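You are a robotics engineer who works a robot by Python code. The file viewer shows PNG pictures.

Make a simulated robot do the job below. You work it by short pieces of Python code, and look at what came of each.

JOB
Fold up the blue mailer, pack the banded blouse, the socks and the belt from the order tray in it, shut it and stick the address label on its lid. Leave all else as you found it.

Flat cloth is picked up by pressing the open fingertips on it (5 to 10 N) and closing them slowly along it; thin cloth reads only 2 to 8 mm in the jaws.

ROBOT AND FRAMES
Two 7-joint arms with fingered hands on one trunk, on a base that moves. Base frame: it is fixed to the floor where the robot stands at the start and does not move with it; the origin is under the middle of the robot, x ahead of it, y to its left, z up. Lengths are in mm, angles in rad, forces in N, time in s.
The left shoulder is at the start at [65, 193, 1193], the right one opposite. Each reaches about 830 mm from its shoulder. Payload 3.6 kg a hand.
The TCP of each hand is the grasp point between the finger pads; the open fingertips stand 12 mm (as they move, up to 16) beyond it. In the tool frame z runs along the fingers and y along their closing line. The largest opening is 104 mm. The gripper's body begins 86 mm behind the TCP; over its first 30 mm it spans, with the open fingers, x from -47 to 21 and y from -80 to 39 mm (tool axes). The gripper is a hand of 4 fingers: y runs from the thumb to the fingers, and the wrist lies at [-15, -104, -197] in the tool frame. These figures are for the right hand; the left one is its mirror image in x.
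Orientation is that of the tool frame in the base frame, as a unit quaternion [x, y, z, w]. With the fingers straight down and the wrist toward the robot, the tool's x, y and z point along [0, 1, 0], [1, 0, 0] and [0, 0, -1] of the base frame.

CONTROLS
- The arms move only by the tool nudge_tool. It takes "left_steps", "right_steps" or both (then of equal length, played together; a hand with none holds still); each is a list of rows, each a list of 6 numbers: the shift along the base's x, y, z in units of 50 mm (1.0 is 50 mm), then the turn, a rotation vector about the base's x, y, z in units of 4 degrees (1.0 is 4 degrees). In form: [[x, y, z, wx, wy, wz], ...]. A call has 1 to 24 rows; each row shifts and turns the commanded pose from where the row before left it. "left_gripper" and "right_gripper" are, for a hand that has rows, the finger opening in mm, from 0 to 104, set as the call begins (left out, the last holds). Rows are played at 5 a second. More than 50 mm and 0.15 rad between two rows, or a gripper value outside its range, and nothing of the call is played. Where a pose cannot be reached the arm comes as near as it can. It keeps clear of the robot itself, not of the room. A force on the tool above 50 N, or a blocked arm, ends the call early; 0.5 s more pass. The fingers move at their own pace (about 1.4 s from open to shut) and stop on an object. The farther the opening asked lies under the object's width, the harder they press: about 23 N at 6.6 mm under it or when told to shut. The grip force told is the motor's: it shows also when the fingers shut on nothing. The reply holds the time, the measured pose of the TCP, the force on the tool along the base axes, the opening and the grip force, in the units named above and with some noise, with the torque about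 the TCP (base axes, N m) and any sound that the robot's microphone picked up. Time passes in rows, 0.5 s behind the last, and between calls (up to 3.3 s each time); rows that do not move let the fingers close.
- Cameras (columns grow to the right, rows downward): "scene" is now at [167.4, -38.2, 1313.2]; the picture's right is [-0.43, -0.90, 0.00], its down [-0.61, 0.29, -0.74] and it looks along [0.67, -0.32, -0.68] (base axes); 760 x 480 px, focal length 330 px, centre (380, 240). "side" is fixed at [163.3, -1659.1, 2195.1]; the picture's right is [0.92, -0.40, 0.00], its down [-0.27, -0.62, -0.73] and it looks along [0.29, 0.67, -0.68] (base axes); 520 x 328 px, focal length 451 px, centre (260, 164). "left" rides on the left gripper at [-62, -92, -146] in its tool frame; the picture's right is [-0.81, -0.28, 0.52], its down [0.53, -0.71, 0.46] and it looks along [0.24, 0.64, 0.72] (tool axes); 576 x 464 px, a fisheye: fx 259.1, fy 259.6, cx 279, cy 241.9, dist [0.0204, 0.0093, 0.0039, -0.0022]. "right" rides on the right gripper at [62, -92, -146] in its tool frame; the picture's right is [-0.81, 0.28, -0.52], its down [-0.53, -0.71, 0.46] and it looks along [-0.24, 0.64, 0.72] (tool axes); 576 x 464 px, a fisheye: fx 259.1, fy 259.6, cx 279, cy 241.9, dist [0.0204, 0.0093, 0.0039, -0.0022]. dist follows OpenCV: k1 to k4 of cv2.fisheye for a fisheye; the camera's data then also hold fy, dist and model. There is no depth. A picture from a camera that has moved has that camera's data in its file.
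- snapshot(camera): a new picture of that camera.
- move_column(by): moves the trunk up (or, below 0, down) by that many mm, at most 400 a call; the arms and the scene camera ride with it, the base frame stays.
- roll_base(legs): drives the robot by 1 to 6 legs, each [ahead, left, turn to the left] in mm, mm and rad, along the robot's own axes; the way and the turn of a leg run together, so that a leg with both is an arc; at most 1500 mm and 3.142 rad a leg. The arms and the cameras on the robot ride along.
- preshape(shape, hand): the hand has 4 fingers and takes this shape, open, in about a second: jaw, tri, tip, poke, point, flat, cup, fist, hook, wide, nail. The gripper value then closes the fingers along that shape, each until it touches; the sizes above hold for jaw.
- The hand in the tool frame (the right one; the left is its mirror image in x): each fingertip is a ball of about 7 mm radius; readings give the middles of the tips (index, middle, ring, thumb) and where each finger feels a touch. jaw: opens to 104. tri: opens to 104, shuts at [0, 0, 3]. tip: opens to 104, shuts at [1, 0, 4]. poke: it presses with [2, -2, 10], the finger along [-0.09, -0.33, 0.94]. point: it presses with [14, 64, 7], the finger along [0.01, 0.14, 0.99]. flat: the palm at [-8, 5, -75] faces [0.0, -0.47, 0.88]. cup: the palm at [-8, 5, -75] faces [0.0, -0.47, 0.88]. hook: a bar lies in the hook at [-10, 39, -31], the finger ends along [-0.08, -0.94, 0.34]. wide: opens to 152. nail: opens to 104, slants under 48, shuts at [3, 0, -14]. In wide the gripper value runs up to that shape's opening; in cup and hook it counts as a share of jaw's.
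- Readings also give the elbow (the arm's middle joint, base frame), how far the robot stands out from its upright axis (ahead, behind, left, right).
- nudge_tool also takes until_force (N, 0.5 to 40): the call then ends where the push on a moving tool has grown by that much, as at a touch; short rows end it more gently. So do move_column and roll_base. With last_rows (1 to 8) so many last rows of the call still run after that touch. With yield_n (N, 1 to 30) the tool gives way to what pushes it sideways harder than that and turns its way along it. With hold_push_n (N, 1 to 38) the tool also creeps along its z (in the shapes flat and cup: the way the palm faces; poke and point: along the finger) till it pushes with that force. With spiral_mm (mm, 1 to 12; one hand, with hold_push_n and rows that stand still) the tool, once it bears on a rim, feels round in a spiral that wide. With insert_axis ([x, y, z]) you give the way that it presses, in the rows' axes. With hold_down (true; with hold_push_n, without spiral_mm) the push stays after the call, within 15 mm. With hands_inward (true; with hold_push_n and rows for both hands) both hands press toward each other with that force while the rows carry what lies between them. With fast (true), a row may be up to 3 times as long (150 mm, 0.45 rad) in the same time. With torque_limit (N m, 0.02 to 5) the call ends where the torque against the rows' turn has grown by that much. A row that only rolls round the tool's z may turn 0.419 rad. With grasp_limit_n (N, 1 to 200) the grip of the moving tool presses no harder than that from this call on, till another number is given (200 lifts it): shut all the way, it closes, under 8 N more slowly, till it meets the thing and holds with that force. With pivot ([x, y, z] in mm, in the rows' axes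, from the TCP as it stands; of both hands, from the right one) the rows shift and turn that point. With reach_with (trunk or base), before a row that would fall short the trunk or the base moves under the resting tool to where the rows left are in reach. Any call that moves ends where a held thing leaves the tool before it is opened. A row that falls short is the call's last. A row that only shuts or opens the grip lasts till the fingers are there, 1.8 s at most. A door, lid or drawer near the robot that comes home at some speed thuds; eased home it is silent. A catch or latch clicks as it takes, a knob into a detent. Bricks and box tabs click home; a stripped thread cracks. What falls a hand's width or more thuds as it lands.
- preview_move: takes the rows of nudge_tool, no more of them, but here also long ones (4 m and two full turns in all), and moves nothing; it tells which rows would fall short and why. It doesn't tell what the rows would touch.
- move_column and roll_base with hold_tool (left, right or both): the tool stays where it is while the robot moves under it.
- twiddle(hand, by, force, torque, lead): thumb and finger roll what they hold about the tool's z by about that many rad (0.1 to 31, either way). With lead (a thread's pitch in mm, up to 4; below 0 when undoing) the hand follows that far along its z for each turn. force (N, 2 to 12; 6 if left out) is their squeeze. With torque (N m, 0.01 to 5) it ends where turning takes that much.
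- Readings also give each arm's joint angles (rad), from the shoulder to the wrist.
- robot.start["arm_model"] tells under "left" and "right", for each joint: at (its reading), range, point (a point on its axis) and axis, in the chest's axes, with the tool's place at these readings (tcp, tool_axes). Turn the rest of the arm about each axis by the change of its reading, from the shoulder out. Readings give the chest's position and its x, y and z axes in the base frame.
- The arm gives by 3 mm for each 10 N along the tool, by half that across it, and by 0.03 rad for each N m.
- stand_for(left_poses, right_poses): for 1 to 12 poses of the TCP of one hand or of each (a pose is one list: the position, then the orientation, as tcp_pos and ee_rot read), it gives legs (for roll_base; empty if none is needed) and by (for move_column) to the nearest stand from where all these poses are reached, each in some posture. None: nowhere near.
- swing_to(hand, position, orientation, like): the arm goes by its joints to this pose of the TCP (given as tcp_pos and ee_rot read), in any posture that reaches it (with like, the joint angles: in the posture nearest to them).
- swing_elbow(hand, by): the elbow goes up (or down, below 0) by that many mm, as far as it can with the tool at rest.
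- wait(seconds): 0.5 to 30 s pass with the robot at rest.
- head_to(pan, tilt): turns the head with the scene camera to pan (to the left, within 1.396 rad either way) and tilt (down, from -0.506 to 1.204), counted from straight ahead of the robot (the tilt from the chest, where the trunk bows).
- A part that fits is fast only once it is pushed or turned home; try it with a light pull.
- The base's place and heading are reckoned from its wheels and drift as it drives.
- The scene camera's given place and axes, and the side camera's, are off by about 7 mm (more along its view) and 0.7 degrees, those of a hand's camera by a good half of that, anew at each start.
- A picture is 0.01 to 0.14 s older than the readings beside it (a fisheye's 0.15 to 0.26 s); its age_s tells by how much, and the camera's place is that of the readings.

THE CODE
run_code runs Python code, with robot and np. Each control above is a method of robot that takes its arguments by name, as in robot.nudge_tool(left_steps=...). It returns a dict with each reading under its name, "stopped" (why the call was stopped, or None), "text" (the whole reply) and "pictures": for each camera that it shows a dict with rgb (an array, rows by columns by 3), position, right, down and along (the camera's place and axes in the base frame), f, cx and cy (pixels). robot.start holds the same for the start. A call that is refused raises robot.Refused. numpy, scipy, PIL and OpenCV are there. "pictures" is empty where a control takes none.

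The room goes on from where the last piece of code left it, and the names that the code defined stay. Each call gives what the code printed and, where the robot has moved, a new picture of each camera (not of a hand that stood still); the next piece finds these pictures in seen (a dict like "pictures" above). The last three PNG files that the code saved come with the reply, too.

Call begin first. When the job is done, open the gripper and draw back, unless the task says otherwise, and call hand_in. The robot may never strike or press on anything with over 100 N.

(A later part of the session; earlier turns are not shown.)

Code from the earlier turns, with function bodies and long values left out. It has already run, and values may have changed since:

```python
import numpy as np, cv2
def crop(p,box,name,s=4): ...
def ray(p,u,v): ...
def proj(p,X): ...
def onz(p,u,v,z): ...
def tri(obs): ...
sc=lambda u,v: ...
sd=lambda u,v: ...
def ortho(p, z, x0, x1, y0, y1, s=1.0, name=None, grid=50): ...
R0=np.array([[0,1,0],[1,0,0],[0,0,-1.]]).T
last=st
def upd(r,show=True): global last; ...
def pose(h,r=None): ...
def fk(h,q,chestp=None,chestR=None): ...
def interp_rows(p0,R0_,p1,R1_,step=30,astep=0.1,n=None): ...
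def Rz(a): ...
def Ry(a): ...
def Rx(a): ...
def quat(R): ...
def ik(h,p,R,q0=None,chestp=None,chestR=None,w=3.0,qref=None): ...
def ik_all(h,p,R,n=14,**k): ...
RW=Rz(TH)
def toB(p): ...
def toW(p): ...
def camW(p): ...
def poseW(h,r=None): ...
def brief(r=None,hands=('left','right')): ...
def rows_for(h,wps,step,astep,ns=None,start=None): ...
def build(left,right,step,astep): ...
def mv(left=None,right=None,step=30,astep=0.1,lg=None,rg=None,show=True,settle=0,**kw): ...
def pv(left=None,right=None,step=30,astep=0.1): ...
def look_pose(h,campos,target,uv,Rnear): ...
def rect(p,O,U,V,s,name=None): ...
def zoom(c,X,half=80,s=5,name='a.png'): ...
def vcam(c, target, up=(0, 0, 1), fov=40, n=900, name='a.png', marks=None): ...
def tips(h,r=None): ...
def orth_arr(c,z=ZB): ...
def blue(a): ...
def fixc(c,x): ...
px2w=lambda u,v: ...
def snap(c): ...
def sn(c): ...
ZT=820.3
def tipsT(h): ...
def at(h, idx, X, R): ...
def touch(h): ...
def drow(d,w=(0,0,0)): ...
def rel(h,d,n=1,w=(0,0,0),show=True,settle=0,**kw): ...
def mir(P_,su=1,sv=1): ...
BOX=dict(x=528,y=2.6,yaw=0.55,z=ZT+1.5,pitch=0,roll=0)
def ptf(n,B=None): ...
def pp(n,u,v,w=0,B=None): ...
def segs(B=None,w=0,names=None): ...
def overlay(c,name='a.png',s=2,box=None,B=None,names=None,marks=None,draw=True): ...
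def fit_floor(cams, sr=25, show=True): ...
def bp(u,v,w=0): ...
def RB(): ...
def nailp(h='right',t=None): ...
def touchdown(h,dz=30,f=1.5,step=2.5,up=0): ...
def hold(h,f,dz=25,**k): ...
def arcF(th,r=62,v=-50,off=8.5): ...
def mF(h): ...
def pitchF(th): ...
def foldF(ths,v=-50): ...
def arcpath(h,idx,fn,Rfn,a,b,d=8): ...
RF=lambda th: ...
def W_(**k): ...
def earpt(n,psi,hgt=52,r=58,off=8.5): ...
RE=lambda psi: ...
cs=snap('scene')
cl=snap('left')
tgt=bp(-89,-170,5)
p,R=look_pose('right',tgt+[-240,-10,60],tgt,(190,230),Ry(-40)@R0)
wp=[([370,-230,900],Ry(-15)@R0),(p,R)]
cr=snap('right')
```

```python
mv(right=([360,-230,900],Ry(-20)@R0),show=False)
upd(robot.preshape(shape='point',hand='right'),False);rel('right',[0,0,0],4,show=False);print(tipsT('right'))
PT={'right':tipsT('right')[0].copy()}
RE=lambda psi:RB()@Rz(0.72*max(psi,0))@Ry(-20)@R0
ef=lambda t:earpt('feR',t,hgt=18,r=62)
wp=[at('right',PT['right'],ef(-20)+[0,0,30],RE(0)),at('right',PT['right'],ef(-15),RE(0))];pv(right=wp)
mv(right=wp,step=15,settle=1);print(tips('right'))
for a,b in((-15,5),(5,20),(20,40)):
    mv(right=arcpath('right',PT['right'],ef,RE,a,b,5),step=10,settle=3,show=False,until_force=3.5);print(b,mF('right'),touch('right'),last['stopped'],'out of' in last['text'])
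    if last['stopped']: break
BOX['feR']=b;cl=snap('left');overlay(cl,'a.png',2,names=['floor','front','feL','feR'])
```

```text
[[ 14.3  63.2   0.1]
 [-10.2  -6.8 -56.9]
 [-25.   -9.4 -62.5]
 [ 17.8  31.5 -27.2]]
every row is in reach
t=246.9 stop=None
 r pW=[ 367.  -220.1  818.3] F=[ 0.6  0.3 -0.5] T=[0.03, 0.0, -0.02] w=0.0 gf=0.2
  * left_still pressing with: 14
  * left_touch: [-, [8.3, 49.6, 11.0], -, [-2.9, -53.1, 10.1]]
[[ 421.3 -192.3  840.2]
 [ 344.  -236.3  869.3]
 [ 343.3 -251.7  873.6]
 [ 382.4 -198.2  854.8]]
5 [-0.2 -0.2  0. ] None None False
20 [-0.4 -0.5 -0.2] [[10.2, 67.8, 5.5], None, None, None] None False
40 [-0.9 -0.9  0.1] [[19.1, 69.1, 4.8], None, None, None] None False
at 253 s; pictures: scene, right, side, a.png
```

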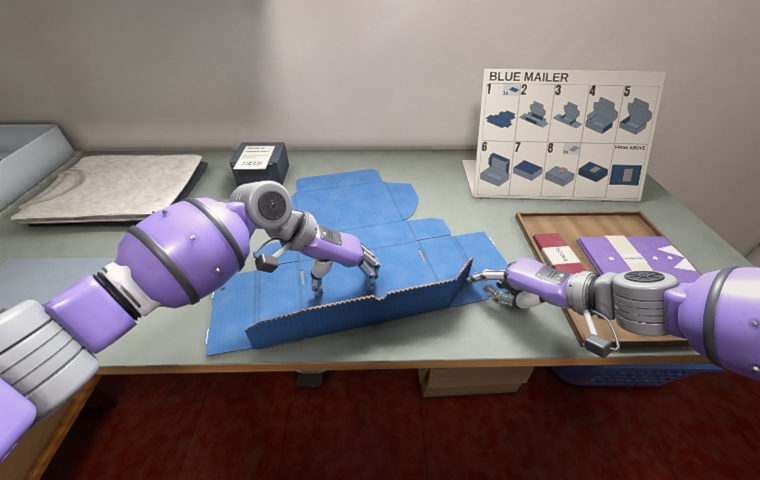

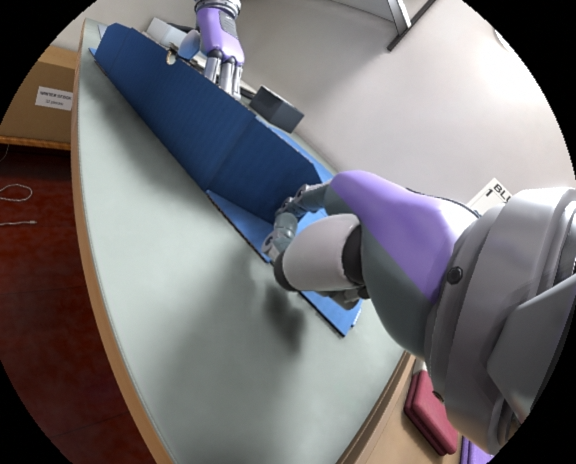

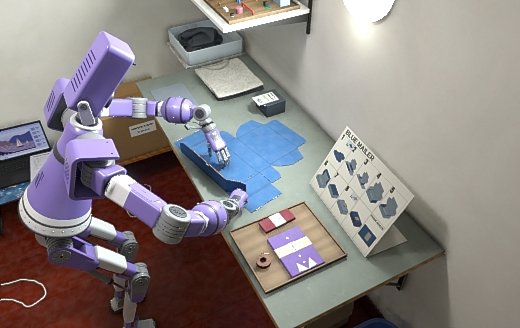

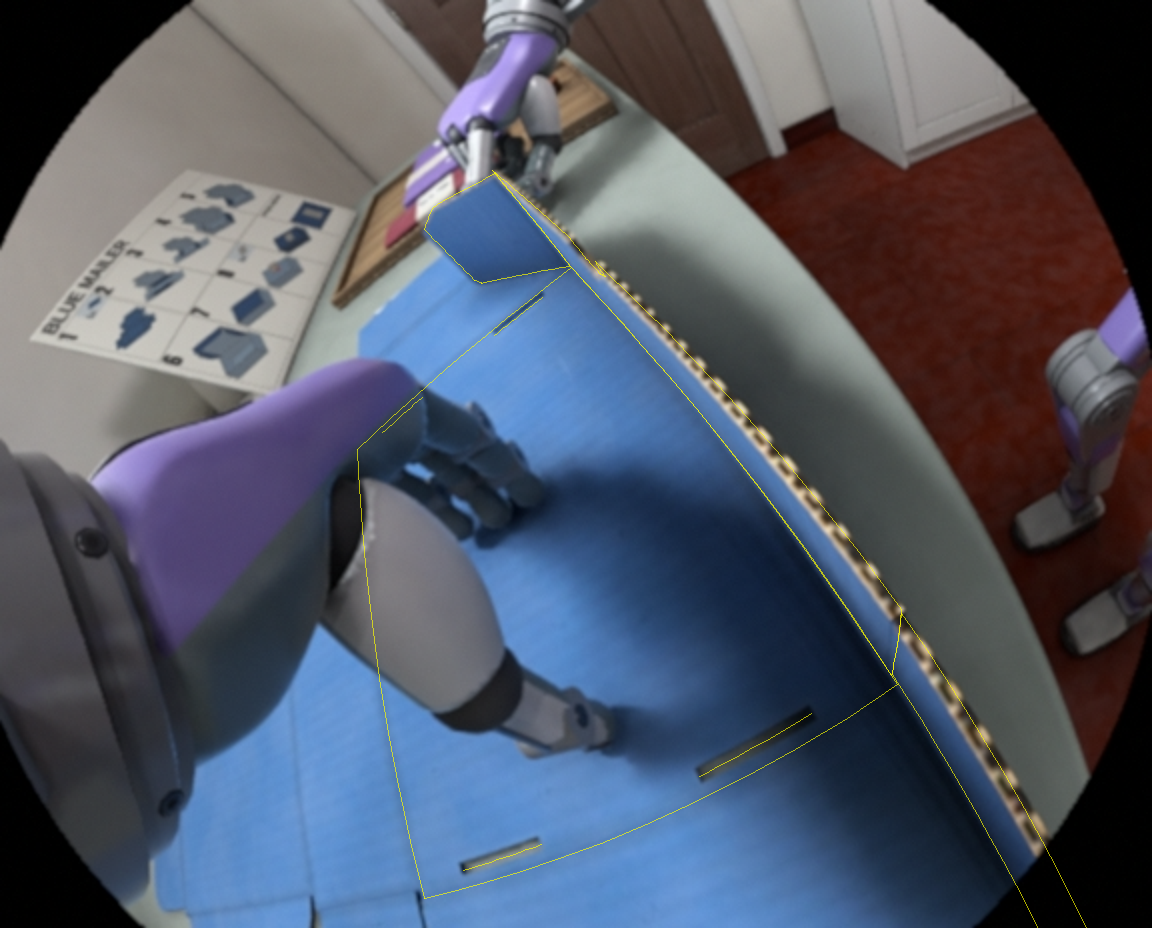

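```python
for a,b in((40,80),(80,110),(110,128)):
    mv(right=arcpath('right',PT['right'],ef,RE,a,b,7),step=10,settle=3,show=False,until_force=3.5);print(b,mF('right'),touch('right'),last['stopped'],'out of' in last['text'])
    if last['stopped']: break
BOX['feR']=b;cl=snap('left');overlay(cl,'a.png',2,names=['floor','front','feL','feR'],box=(150,0,450,250))
if not last['stopped']:
    mv(right=arcpath('right',PT['right'],ef,lambda t:RE(max(t,110)),b,70,8),step=10,settle=1,show=False)
    BOX['feR']=90;cl=snap('left');overlay(cl,'b.png',3,names=['floor','front','feL','feR'],box=(150,0,450,250))
```

```text
80 [ 0.1 -0.6 -0.1] [[18.6, 68.4, 5.1], None, None, None] None False
110 [-0.6 -1.  -0.4] [[17.8, 66.9, 5.4], None, None, None] None True
128 [ 0.1 -1.3 -1.3] [[19.8, 68.5, 5.7], None, None, None] None True
at 260 s; pictures: scene, right, side, a.png, b.png
```

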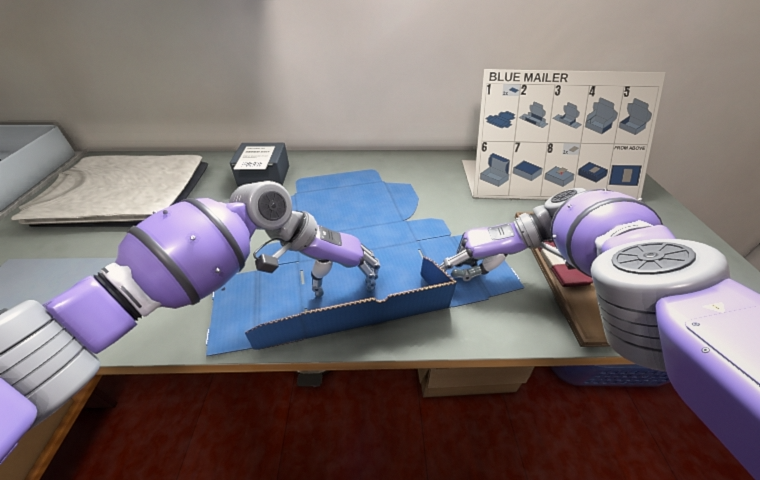

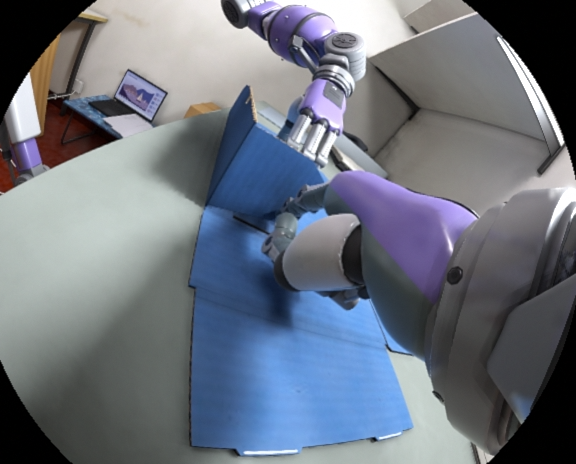

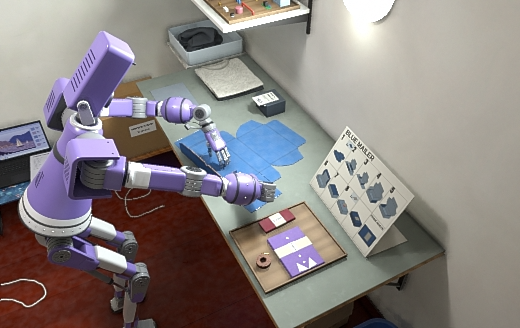

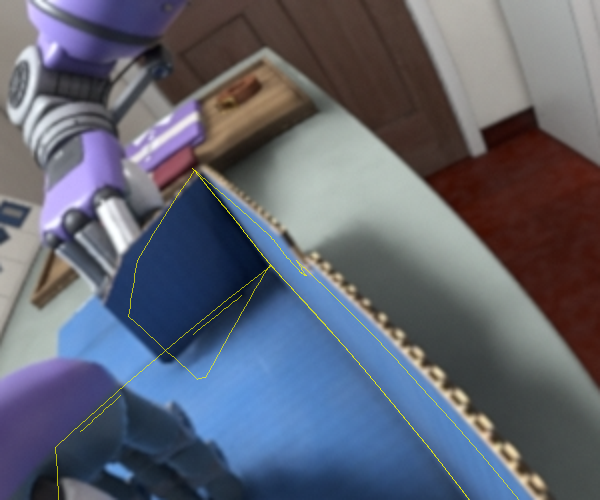

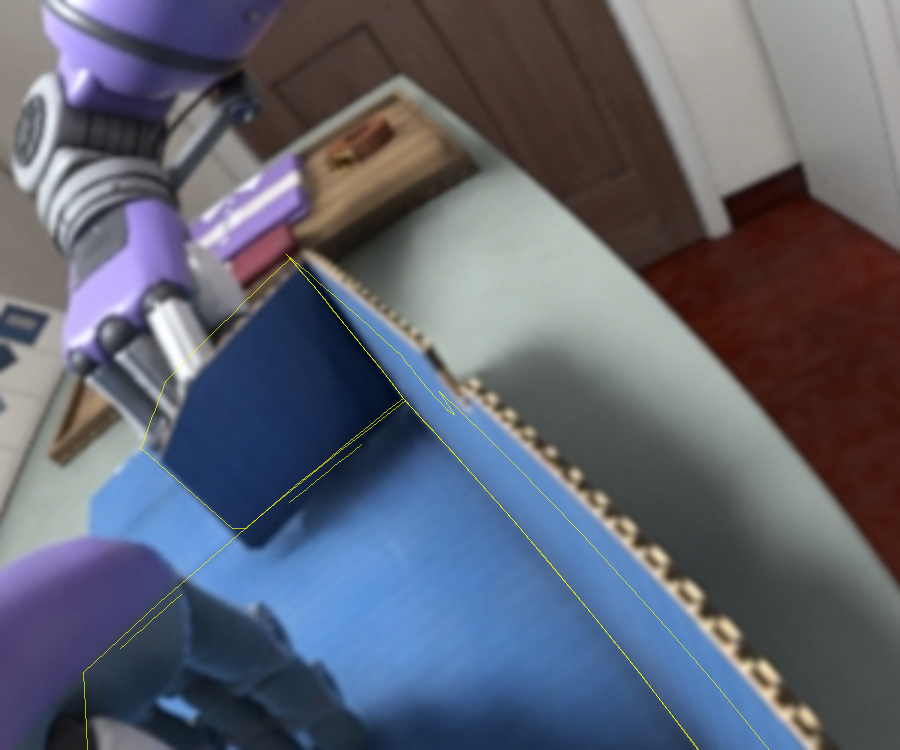

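```python
brief();print(last['text'][-600:])
r=upd(robot.roll_base(legs=[[80,0,0]],hold_tool='both'));print(r['robot x, y, heading'])
fit_floor([snap('scene'),snap('left'),snap('right')],sr=10)
wp=arcpath('right',PT['right'],ef,lambda t:RE(110),105,128,7);pv(right=wp)
```

```text
t=260.0 stop=None
 l pW=[465.2  61.2 834.2] F=[-0.1 -1.  15.5] T=[-0.31, -0.16, -0.04] w=80.1 gf=0.1
 r pW=[ 500.  -165.1  819.3] F=[ 0.4 -0.2  0.4] T=[0.04, -0.01, 0.04] w=0.0 gf=0.2
  * left_still pressing with: 14
  * left_touch: [-, [8.0, 47.5, 11.8], -, [-3.2, -53.5, 11.7]]
  * right_touch: [[17.4, 70.3, 4.9], -, -, -]
  * right hand out of reach, approached as far as the arm can: row 1 (row 1: the arm is stretched; short by 6.0 mm and 0.052 rad)
], -, -, -]
right_joint angles: [1.644, 0.293, -1.951, 0.131, -0.155, 1.482, 1.126]
right_elbow: [382.5, -532.5, 1074.9]
right hand out of reach, approached as far as the arm can: row 1 (row 1: the arm is stretched; short by 6.0 mm and 0.052 rad)
right joints allow a turn about the tool's z of: [0.0, 0.0]
trunk travel left (down, up): [-428.0, 108.0]
robot x, y, heading: [19.3, -296.5, 0.069]
stands out: [652.0, 260.0, 398.0, 406.0]
chest position: [65.4, -296.0, 1204.6]
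chest axes: [[0.8997, 0.0619, -0.4322], [-0.0685, 0.9977, 0.0002], [0.4312, 0.0295, 0.9018]]
head pan, tilt: [-0.002, 0.752]
t=261.5 stop=None
 l pW=[465.2  61.2 833.8] F=[ 0.3 -0.9 13.6] T=[-0.1, -0.03, -0.04] w=79.1 gf=0.1
 r pW=[ 499.2 -164.4  819.3] F=[ 0.4 -0.9 -1.1] T=[0.01, 0.0, -0.01] w=0.0 gf=0.0
  * left_still pressing with: 14
  * left_touch: [-, [6.8, 48.3, 10.9], -, [-3.3, -53.8, 11.2]]
  * right_touch: [[19.4, 69.1, 5.0], -, -, -]
  * cut short: leg 1
[25.1, -297.9, 0.066]
floor [487.1  16.7  14.1] n 3 res 1.5
right hand would fall short: row 1 (row 1: the arm is stretched; short by 8.0 mm and 0.052 rad; another posture of the arm reaches the last pose; with reach_with the robot looks for a place from which the rows are in reach)
at 262 s; pictures: scene, side
```

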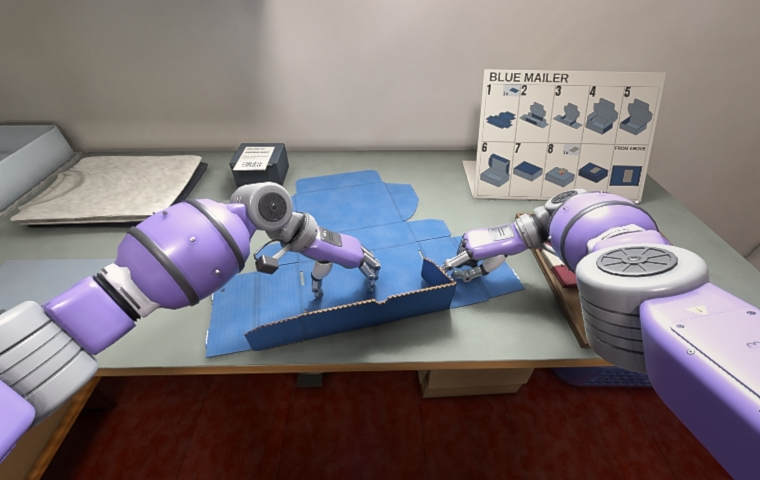

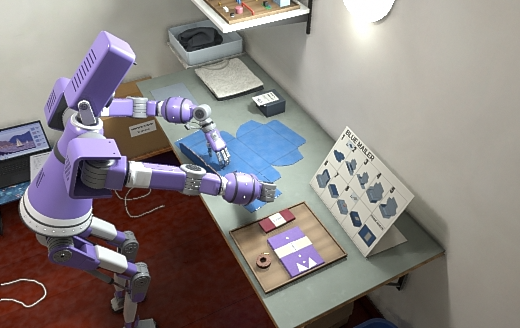

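```python
mv(right=[at('right',PT['right'],ef(45)+[0,0,15],RE(45)),([380,-260,900],Rz(30)@Ry(-20)@R0)],step=15)
print(last['right_joint angles'])
r=upd(robot.roll_base(legs=[[85,0,0]],hold_tool='left'));print(r['robot x, y, heading'])
cs=snap('scene');fit_floor([cs,snap('left'),snap('right')],sr=10)
BOX['feR']=70
wp=[at('right',PT['right'],ef(50)+[0,0,15],RE(50))]+arcpath('right',PT['right'],ef,lambda t:RE(min(t,110)),50,128,8);pv(right=wp)
overlay(cs,'a.png',3,(200,180,580,420))
```

```text
t=262.8 stop=None
 r pW=[ 499.9 -165.7  818.1] F=[0.7 0.2 0.5] T=[0.02, 0.0, -0.04] w=0.0 gf=0.0
  * left_still pressing with: 14
  * left_touch: [-, [5.9, 47.8, 12.1], -, [-3.4, -53.3, 10.6]]
  * right_touch: [[18.5, 67.9, 5.8], -, -, -]
  * right hand out of reach, approached as far as the arm can: row 1 (row 1: joint 4 at its end (1 is at the shoulder); short by 10.0 mm and 0.087 rad)
[1.628, 0.269, -1.894, 0.066, -0.208, 1.517, 1.117]
t=265.2 stop=None
 l pW=[464.   63.2 833.6] F=[ 3.9 -0.7 13.6] T=[-0.28, -0.16, 0.07] w=79.1 gf=0.1
 r pW=[ 582.6 -166.7  817.8] F=[ 0.2 -0.5  0.3] T=[-0.02, 0.01, 0.01] w=0.0 gf=0.0
  * left_still pressing with: 14
  * left_touch: [-, [7.4, 48.0, 12.5], -, [-2.8, -54.0, 10.0]]
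[104.1, -295.8, 0.065]
floor [485.7  16.2  13.9] n 4 res 1.1
right hand would fall short: row 1, 2, 3, 4, 5, 6, 7, 8, 9, 10, 11, 12, 13, 14, 15 (row 1: joint 4 at its end (1 is at the shoulder); short by 19.0 mm and 0.087 rad; another posture of the arm reaches the last pose; with reach_with the robot looks for a place from which the rows are in reach)
at 265 s; pictures: scene, right, side, a.png
```

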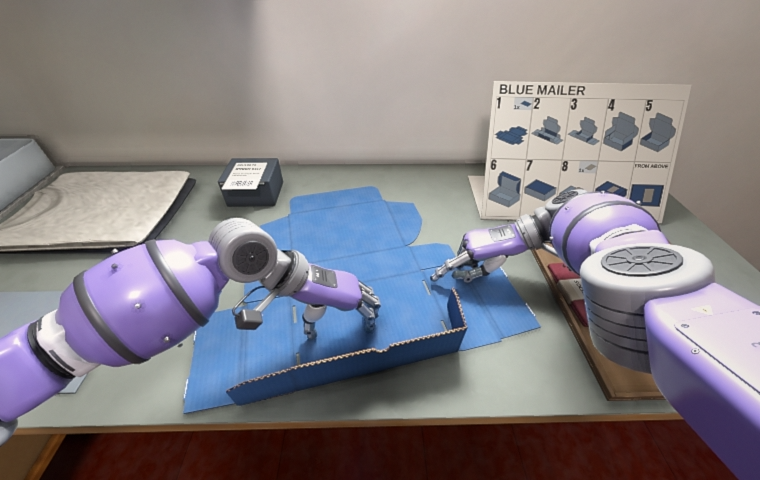

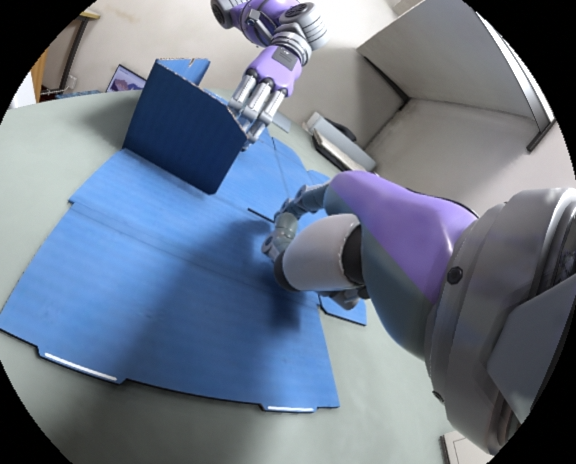

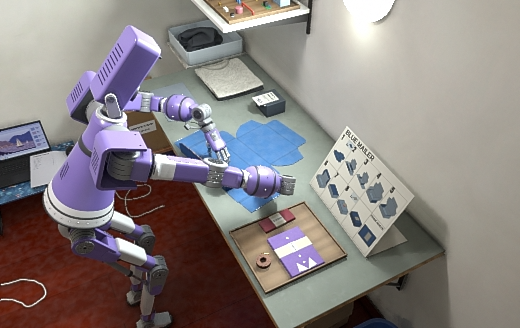

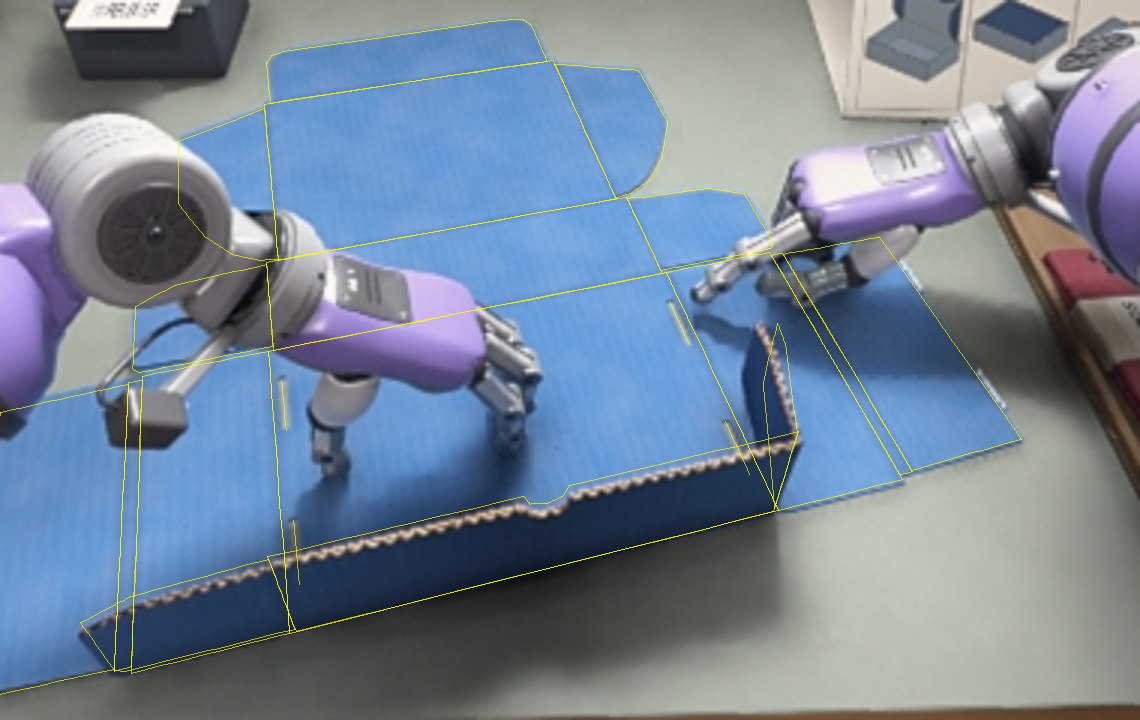

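```python
class Halt(Exception): pass
_mv=mv
def mv(*a,ok=False,**k):
    r=_mv(*a,**k)
    if not ok and ('out of reach' in r['text'] or (r['stopped'] and 'until_force' not in k)):
        brief(r);raise Halt('move fell short or stopped')
    return r
def swing(h,p,R,like=None):
    if like is None: like=ik(h,toB(p),RW@R,q0=[1.2,0.8,-1.0,1.9,0.6,-1.3,0.6])[0]
    r=upd(robot.swing_to(hand=h,position=list(toB(p)),orientation=quat(RW@R),like=[float(x) for x in like]),False);print(h,poseW(h)[0],r[h+'_joint angles'],r['stopped'])
mv(left=(poseW('left')[0]+[0,0,100],None),show=False)
r=upd(robot.move_column(by=100))
p,R=poseW('right')
pv(right=(p+[0,-10,30],R))
```

```text
t=268.0 stop=None
 l pW=[ 462.2   63.1 1025. ] F=[ 0.3 -0.3  0.3] T=[0.02, 0.0, -0.02] w=79.4 gf=0.1
 r pW=[ 616.3 -167.5 1085.7] F=[-0.  -0.5 -0.1] T=[0.01, 0.04, 0.03] w=0.0 gf=0.0
  * the right hand was carried 33.0 mm aside
every row is in reach
at 268 s; pictures: scene, right, left, side
```

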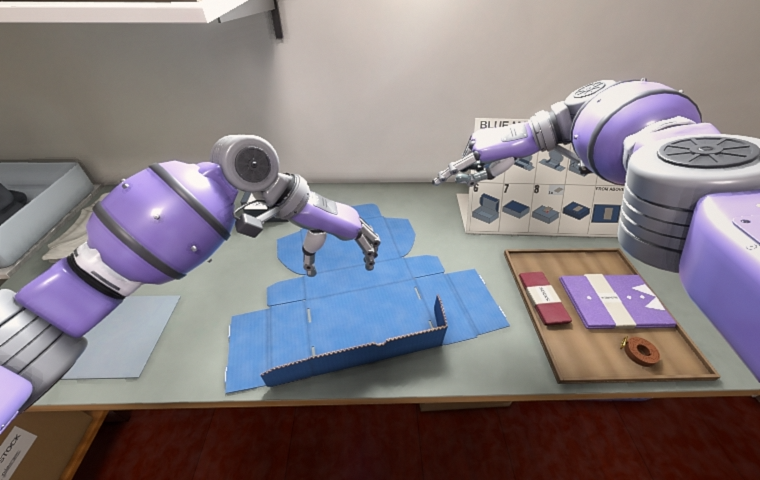

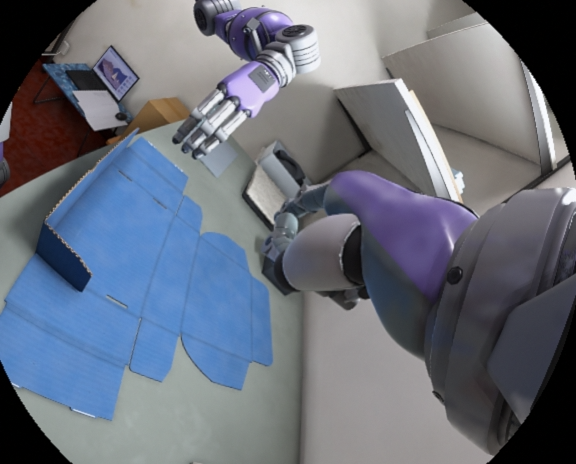

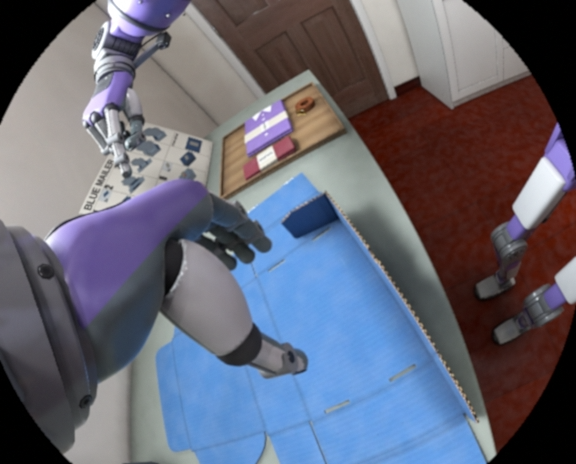

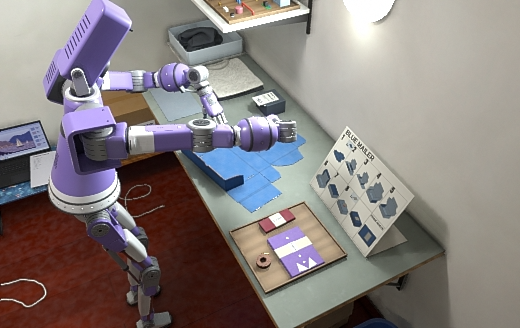

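```python
print(last['chest position'],last['chest axes'],last['trunk travel left (down, up)'])
swing('right',[470,-230,1100],Rz(20)@R0)
r=upd(robot.move_column(by=-100));print(last['chest position'],last['chest axes'],last['trunk travel left (down, up)'],last['right_joint angles'],last['left_joint angles'])
```

```text
[96.8, -293.8, 1308.0] [[0.9854, 0.0682, -0.1563], [-0.0691, 0.9976, -0.0001], [0.1559, 0.0108, 0.9877]] [-529.0, 8.0]
right [ 470.6 -230.5 1099.7] [1.354, 1.136, -1.15, 1.955, 1.176, -1.119, 0.482] None
t=274.1 stop=None
 l pW=[460.7  64.2 928. ] F=[-0.2 -0.4  0.3] T=[-0.02, 0.01, -0.04] w=79.4 gf=0.1
 r pW=[ 471.3 -230.7 1001.9] F=[0.5 0.4 0.3] T=[-0.01, 0.04, 0.0] w=0.0 gf=0.2
[150.7, -291.4, 1205.6] [[0.8993, 0.0622, -0.4329], [-0.069, 0.9976, -0.0001], [0.4318, 0.0299, 0.9015]] [-429.0, 108.0] [1.192, 1.141, -0.59, 2.175, 1.117, -1.332, 0.482] [1.197, 0.583, -0.695, 1.876, 1.279, -1.449, -0.475]
at 274 s; pictures: scene, right, left, side
```

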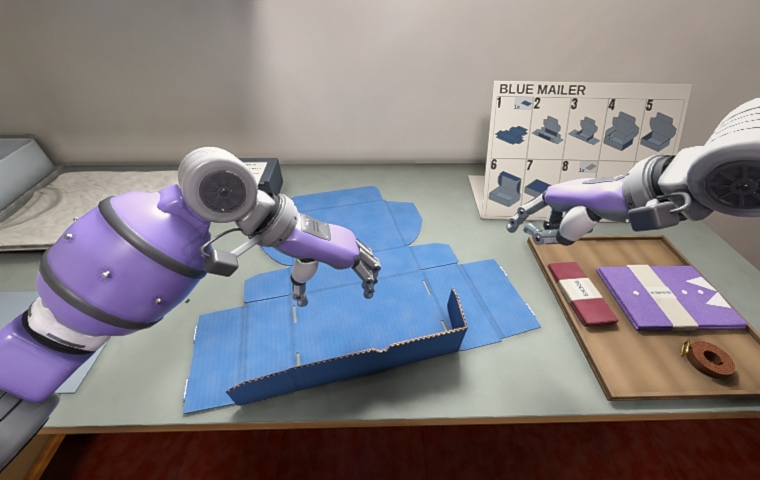

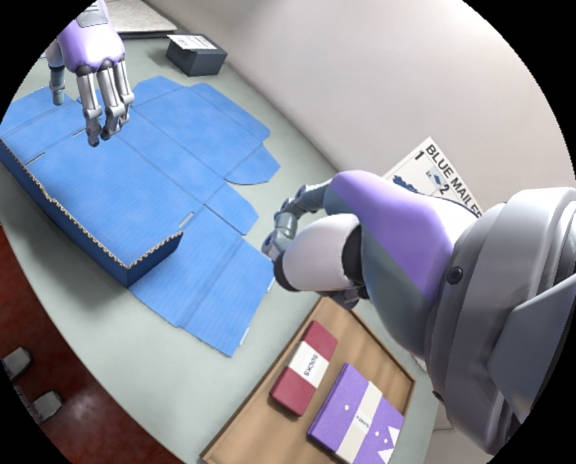

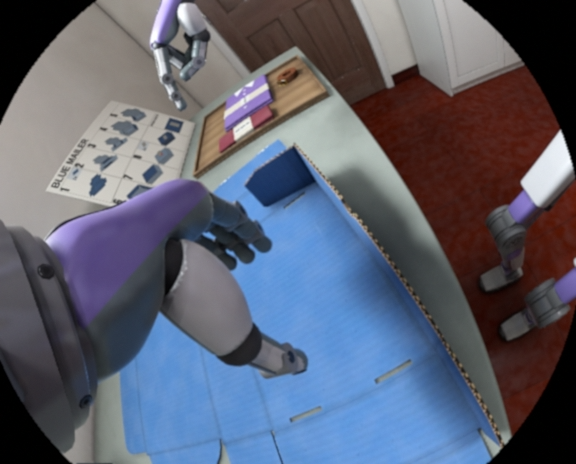

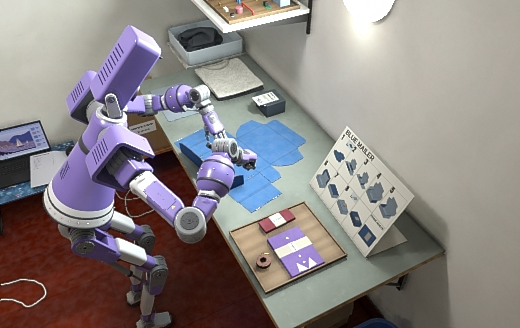

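```python
def shoulder(h):
    return toW(np.array(last['chest position'])+np.array(last['chest axes']).T@np.array([20,192.6*(1 if h=='left' else -1),0]))
def wristW(h,p,R): return np.array(p)+R@np.array([-15*(1 if h=='right' else -1),-104,-197])
def wd(h,wps):
    if isinstance(wps,tuple): wps=[wps]
    return np.array([np.linalg.norm(wristW(h,*w)-shoulder(h)) for w in wps]).round()
_mv2=mv
def mv(left=None,right=None,**k):
    for h,w in(('left',left),('right',right)):
        if w:
            w=[w] if isinstance(w,tuple) else w;p,R=poseW(h);ws=[]
            for a,b in w: p=p if a is None else a;R=R if b is None else b;ws.append((p,R))
            d=wd(h,ws)
            if d.max()>578: raise Halt('%s wrist too far %s'%(h,d))
    return _mv2(left=left,right=right,**k)
BOX.update(front=88,feR=78)
cs=snap('scene');fit_floor([cs,snap('left'),snap('right')],sr=10)
upd(robot.preshape(shape='jaw',hand='right'),False)
G=pp('front',-89-52,-35);RG=RB()@R0
print(wd('right',[(G+[0,0,60],RG),(G,RG)]))
mv(left=([470,200,950],Rz(-40)@R0),right=(G+[0,0,55],RG),rg=40,lg=104,settle=2)
mv(right=(G,RG),step=10,until_force=3)
r=rel('right',[0,0,0],5,right_gripper=0,grasp_limit_n=12);print(last['right_fingertips'])
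```

```text
floor [486.6  16.7  14.5] n 5 res 2.5
[283. 302.]
t=277.3 stop=None
 l pW=[469.  200.1 948.1] F=[0.5 0.4 0.5] T=[0.03, 0.02, 0.01] w=102.7 gf=0.0
 r pW=[408.6 -41.5 929. ] F=[ 0.3 -0.4 -0.1] T=[0.0, -0.01, 0.03] w=39.2 gf=0.1
  * left_mean force: [0.23, -0.03, 0.18]
  * right_mean force: [0.5, 0.24, -0.26]
t=279.9 stop=None
 r pW=[406.5 -38.8 874. ] F=[-0.1  0.   0. ] T=[0.0, -0.01, 0.0] w=39.2 gf=0.0
t=282.7 stop=None
 r pW=[406.4 -38.8 874. ] F=[-0.5  0.4  0. ] T=[-0.02, -0.01, 0.08] w=0.1 gf=12.3
  * left_mean force: [0.03, -0.03, -0.06]
  * right_mean force: [-0.06, 0.11, 0.05]
  * right_touch: [[5.6, 0.2, 4.3], [-11.4, 0.0, 3.5], [-27.9, -0.6, 1.1], [0.1, -3.5, 2.9]]
[[5.2, 4.3, 3.4], [-10.7, 4.5, 3.1], [-27.9, 4.0, 0.7], [-0.7, -8.8, 3.7]]
at 283 s; pictures: scene, right, left, side
```

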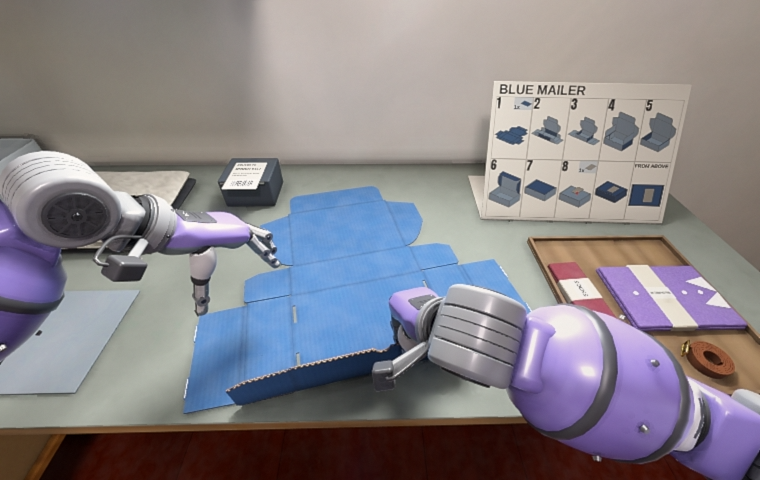

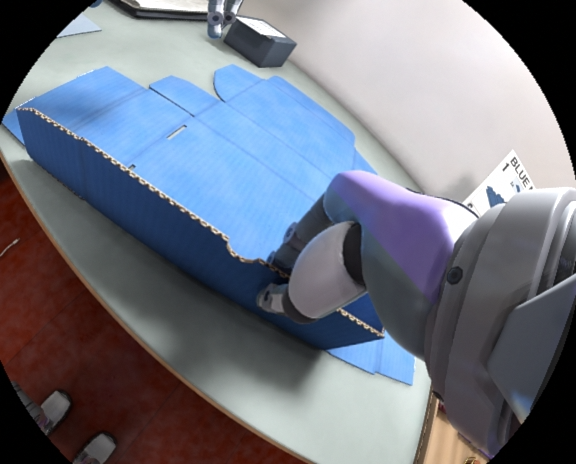

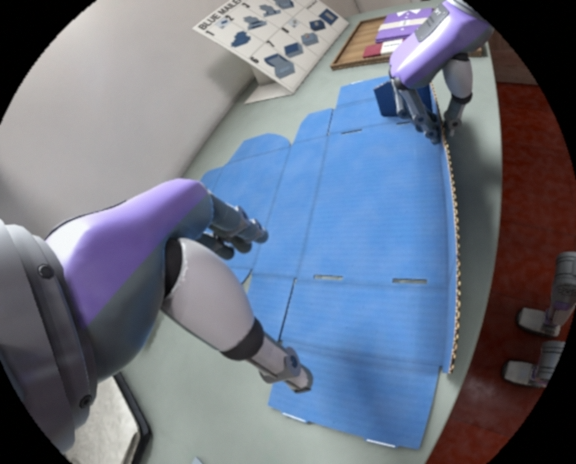

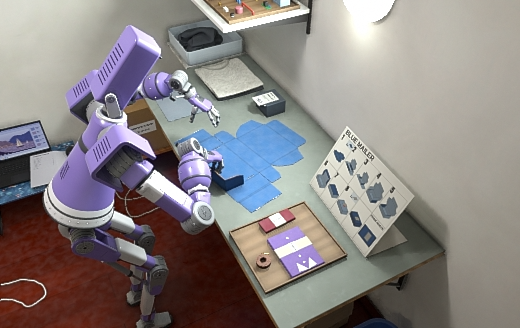

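```python
B2=W_(x=500,y=5,yaw=0)
G2=pp('front',-89-52,-35,0,B2)
mv(right=(G2+[0,0,2],Rz(-2)@R0),step=8,astep=0.03,settle=3)
BOX.update(x=500,y=5,yaw=0)
cs=snap('scene');fit_floor([cs,snap('left'),snap('right')],sr=25)
mv(right=(G2+[2,0,40],None),step=8,settle=5)
cl=snap('left');overlay(cl,'a.png',2,B=W_(pitch=4.6,z=ZT+1.5+32))
```

```text
t=285.4 stop=None
 r pW=[408.5 -29.8 875.6] F=[-0.3 -0.4  0. ] T=[0.03, -0.04, 0.04] w=0.1 gf=11.6
  * left_mean force: [0.18, 0.07, -0.02]
  * right_mean force: [-0.28, -0.23, -0.37]
  * right_touch: [[6.3, -1.1, 4.6], [-10.8, -1.4, 3.4], [-28.2, -1.5, 0.4], [0.6, -3.6, 3.4]]
floor [492.9   4.9  -6.2] n 3 res 1.5
t=287.5 stop=None
 r pW=[411.5 -29.6 912.2] F=[-0.  -0.1 -0.5] T=[0.0, 0.01, 0.05] w=0.1 gf=11.8
  * left_mean force: [-0.05, -0.09, 0.03]
  * right_mean force: [-0.2, 0.12, -0.6]
  * right_touch: [[5.8, -0.3, 4.1], [-10.6, -0.9, 2.0], [-27.3, -1.1, 0.1], [-0.4, -3.5, 2.6]]
at 288 s; pictures: scene, right, side, a.png
```

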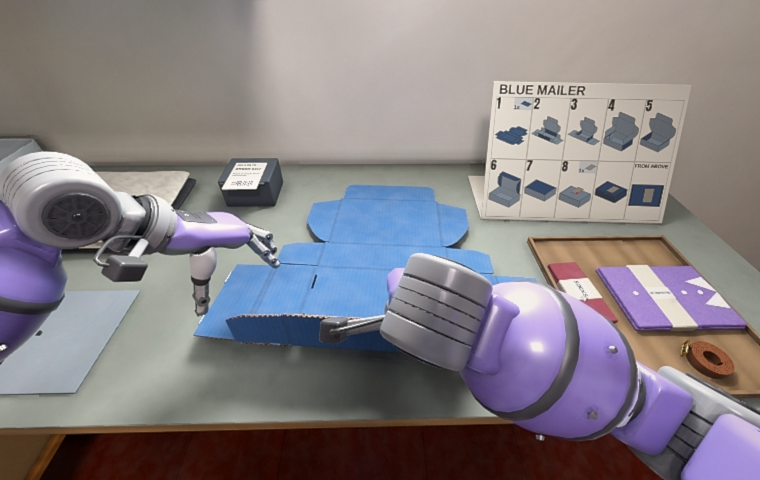

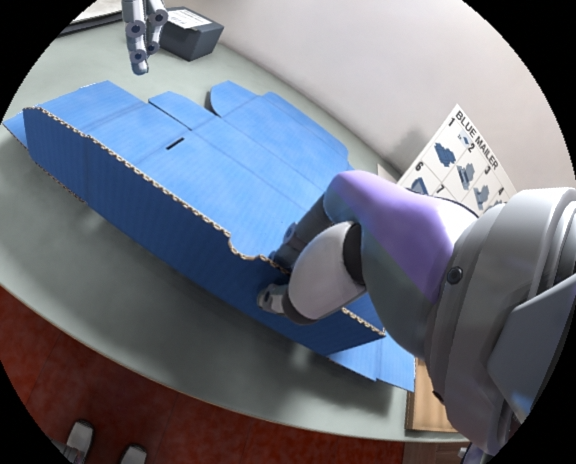

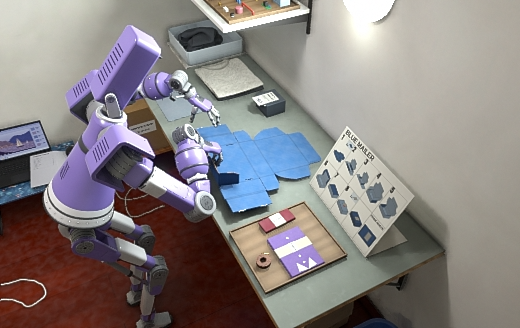

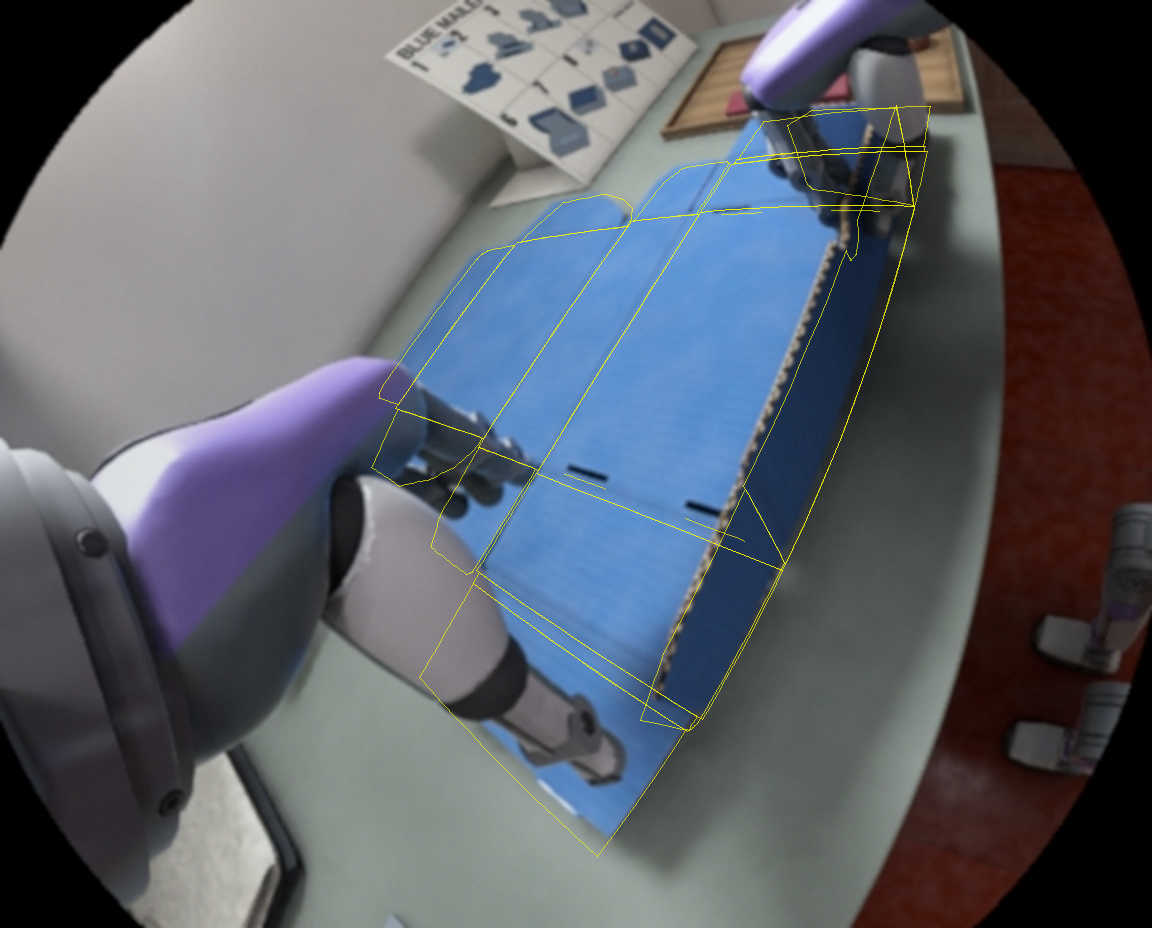

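```python
B2=W_(x=425,y=5,yaw=0)
G2=pp('front',-89-52,-35,0,B2)
mv(right=[(G2+[0,0,8],Rz(4.5)@R0),(G2+[0,0,0],None)],step=8,astep=0.03,settle=3)
BOX.update(x=425,y=5,yaw=0)
cs=snap('scene');cl=snap('left');fit_floor([cs,cl,snap('right')],sr=25)
overlay(cl,'a.png',2)
upd(robot.preshape(shape='point',hand='left'),False)
pG,RG=poseW('right')
def floorlift(phi,lag=0.72):
    H=bp(89,0,1.5);Rr=RB()@Ry(phi)@RB().T
    return (H+Rr@(pG-H),RB()@Ry(phi*lag)@RB().T@RG)
cp=np.array(last['chest position']);q=last['right_joint angles']
for phi in(0,20,40,60,70,80):
    p,R=floorlift(phi);q,e,m=ik('right',toB(p),RW@R,q,chestp=cp+(RW@[80,0,0] if phi>40 else 0));print(phi,p,wd('right',(p,R)),np.round(q,2).tolist(),round(e,1),round(m,2))
```

```text
t=290.6 stop=None
 r pW=[336.1 -29.7 874.8] F=[-0.6  0.1  0.3] T=[-0.01, 0.0, -0.01] w=0.1 gf=11.9
  * left_mean force: [0.07, 0.33, 0.12]
  * right_mean force: [0.07, 0.0, -0.25]
  * right_touch: [[7.3, -0.1, 5.2], [-9.5, -1.6, 2.2], [-26.6, -4.5, 0.2], [-0.2, -3.6, 3.5]]
floor [426.3   1.4  -2.6] n 5 res 1.4
0 [336.3 -29.9 874.9] [255.] [1.66, 0.55, -1.82, 2.47, 0.42, -1.74, 1.84] 0.1 0.05
20 [365.2 -31.1 932.4] [292.] [1.98, 0.61, -1.72, 2.33, 1.03, -1.48, 1.71] 0.1 0.19
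40 [411.9 -33.2 976.6] [380.] [2.07, 0.59, -1.63, 1.97, 1.47, -1.43, 1.34] 0.0 0.54
60 [ 471.   -35.9 1002.1] [488.] [2.11, 0.57, -1.63, 1.84, 1.77, -1.5, 1.22] 0.0 0.51
70 [ 502.9  -37.3 1006.8] [543.] [2.1, 0.49, -1.65, 1.57, 1.89, -1.57, 1.04] 0.0 0.44
80 [ 535.1  -38.7 1005.8] [599.] [2.08, 0.37, -1.68, 1.25, 1.98, -1.67, 0.85] 0.0 0.34
at 292 s; pictures: scene, right, left, side, a.png
```

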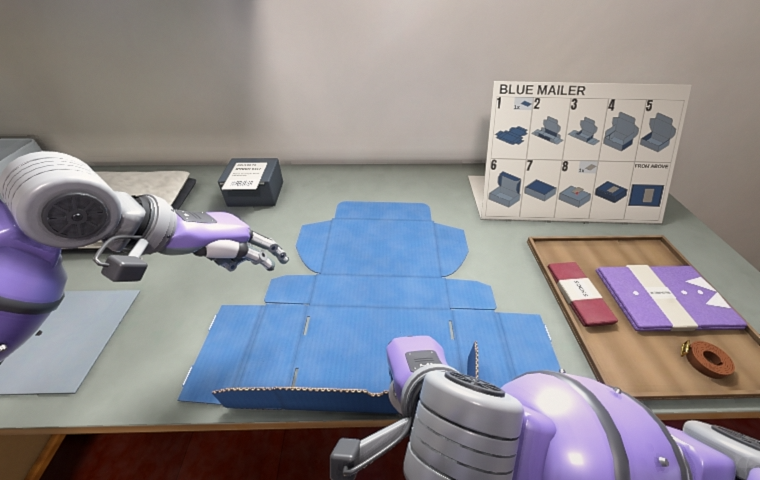

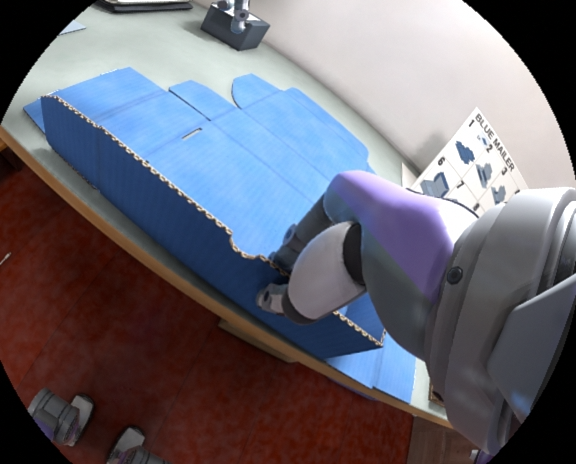

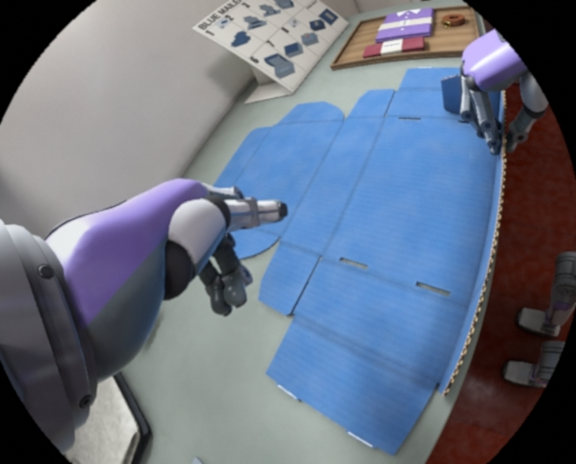

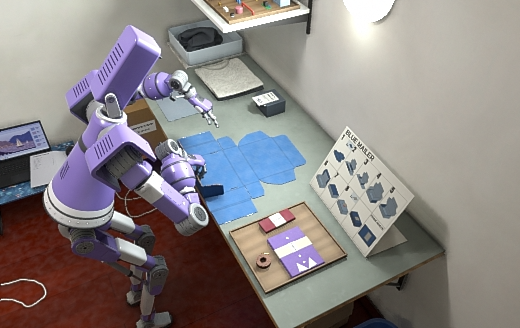

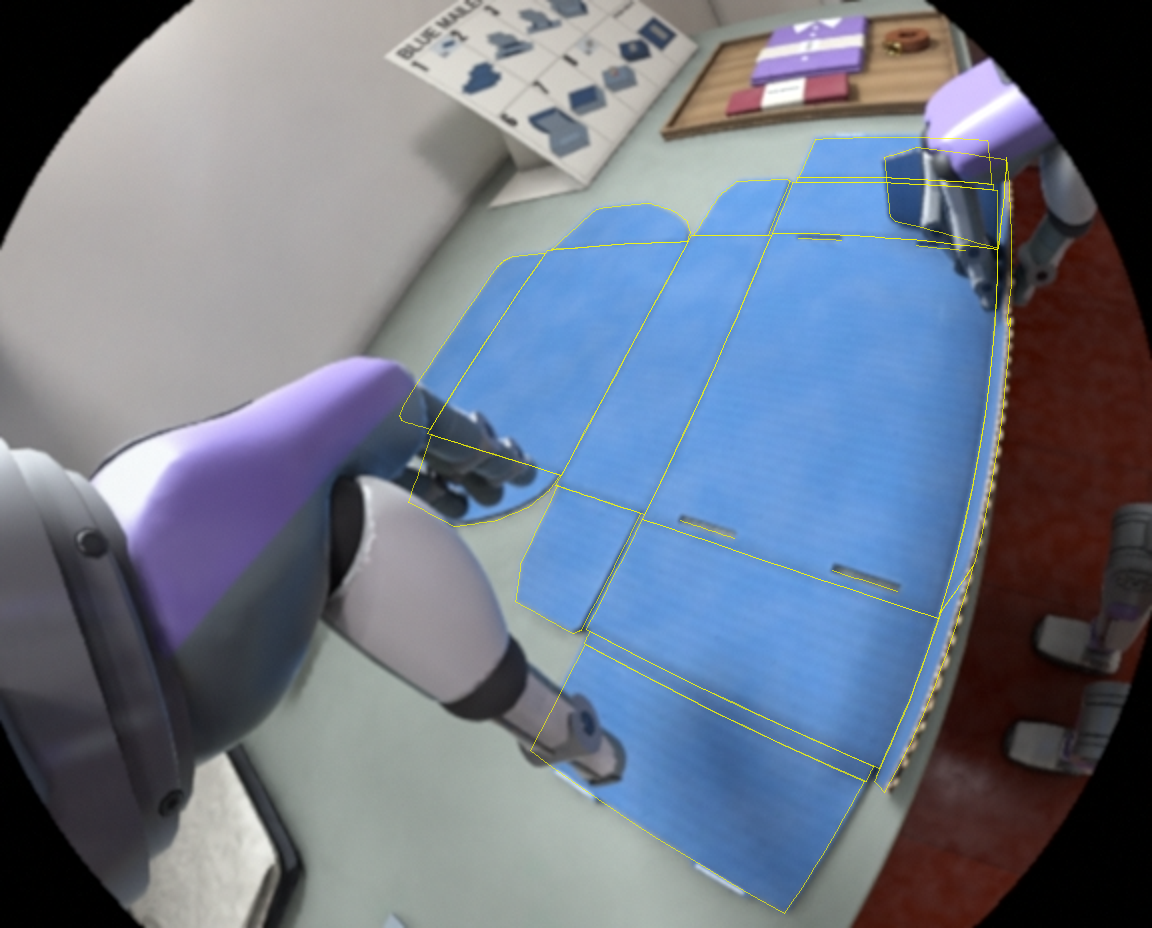

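```python
rel('left',[0,0,0],7,left_gripper=0,show=False);print(tipsT('left'));PT['left']=tipsT('left')[0].copy()
RL=RB()@Ry(7)@Rz(-84)@Ry(-10)@R0
w=[at('left',PT['left'],bp(108,95,50),RL),at('left',PT['left'],bp(108,95,20),RL)]
print(wd('left',w));pv(left=w)
mv(left=w,settle=1,show=False)
hold('left',12,dz=16);print(tips('left'),bp(108,95,10),touch('left'))
```

```text
[[-14.4  62.8  -0.4]
 [ 10.   -6.9 -56.3]
 [ 24.9  -9.8 -63.5]
 [-18.1  31.1 -27.1]]
[551. 561.]
every row is in reach
left holds [548.1 152.1 813.2] [ 0.1  3.3 10.6]
[[539.4  89.5 826.6]
 [563.2 170.2 865.7]
 [578.5 175.4 870.5]
 [534.8 126.5 847.4]] [538.5  91.5 830.3] [[-12.7, 61.8, 4.1], None, None, None]
at 300 s; pictures: scene, left, side
```

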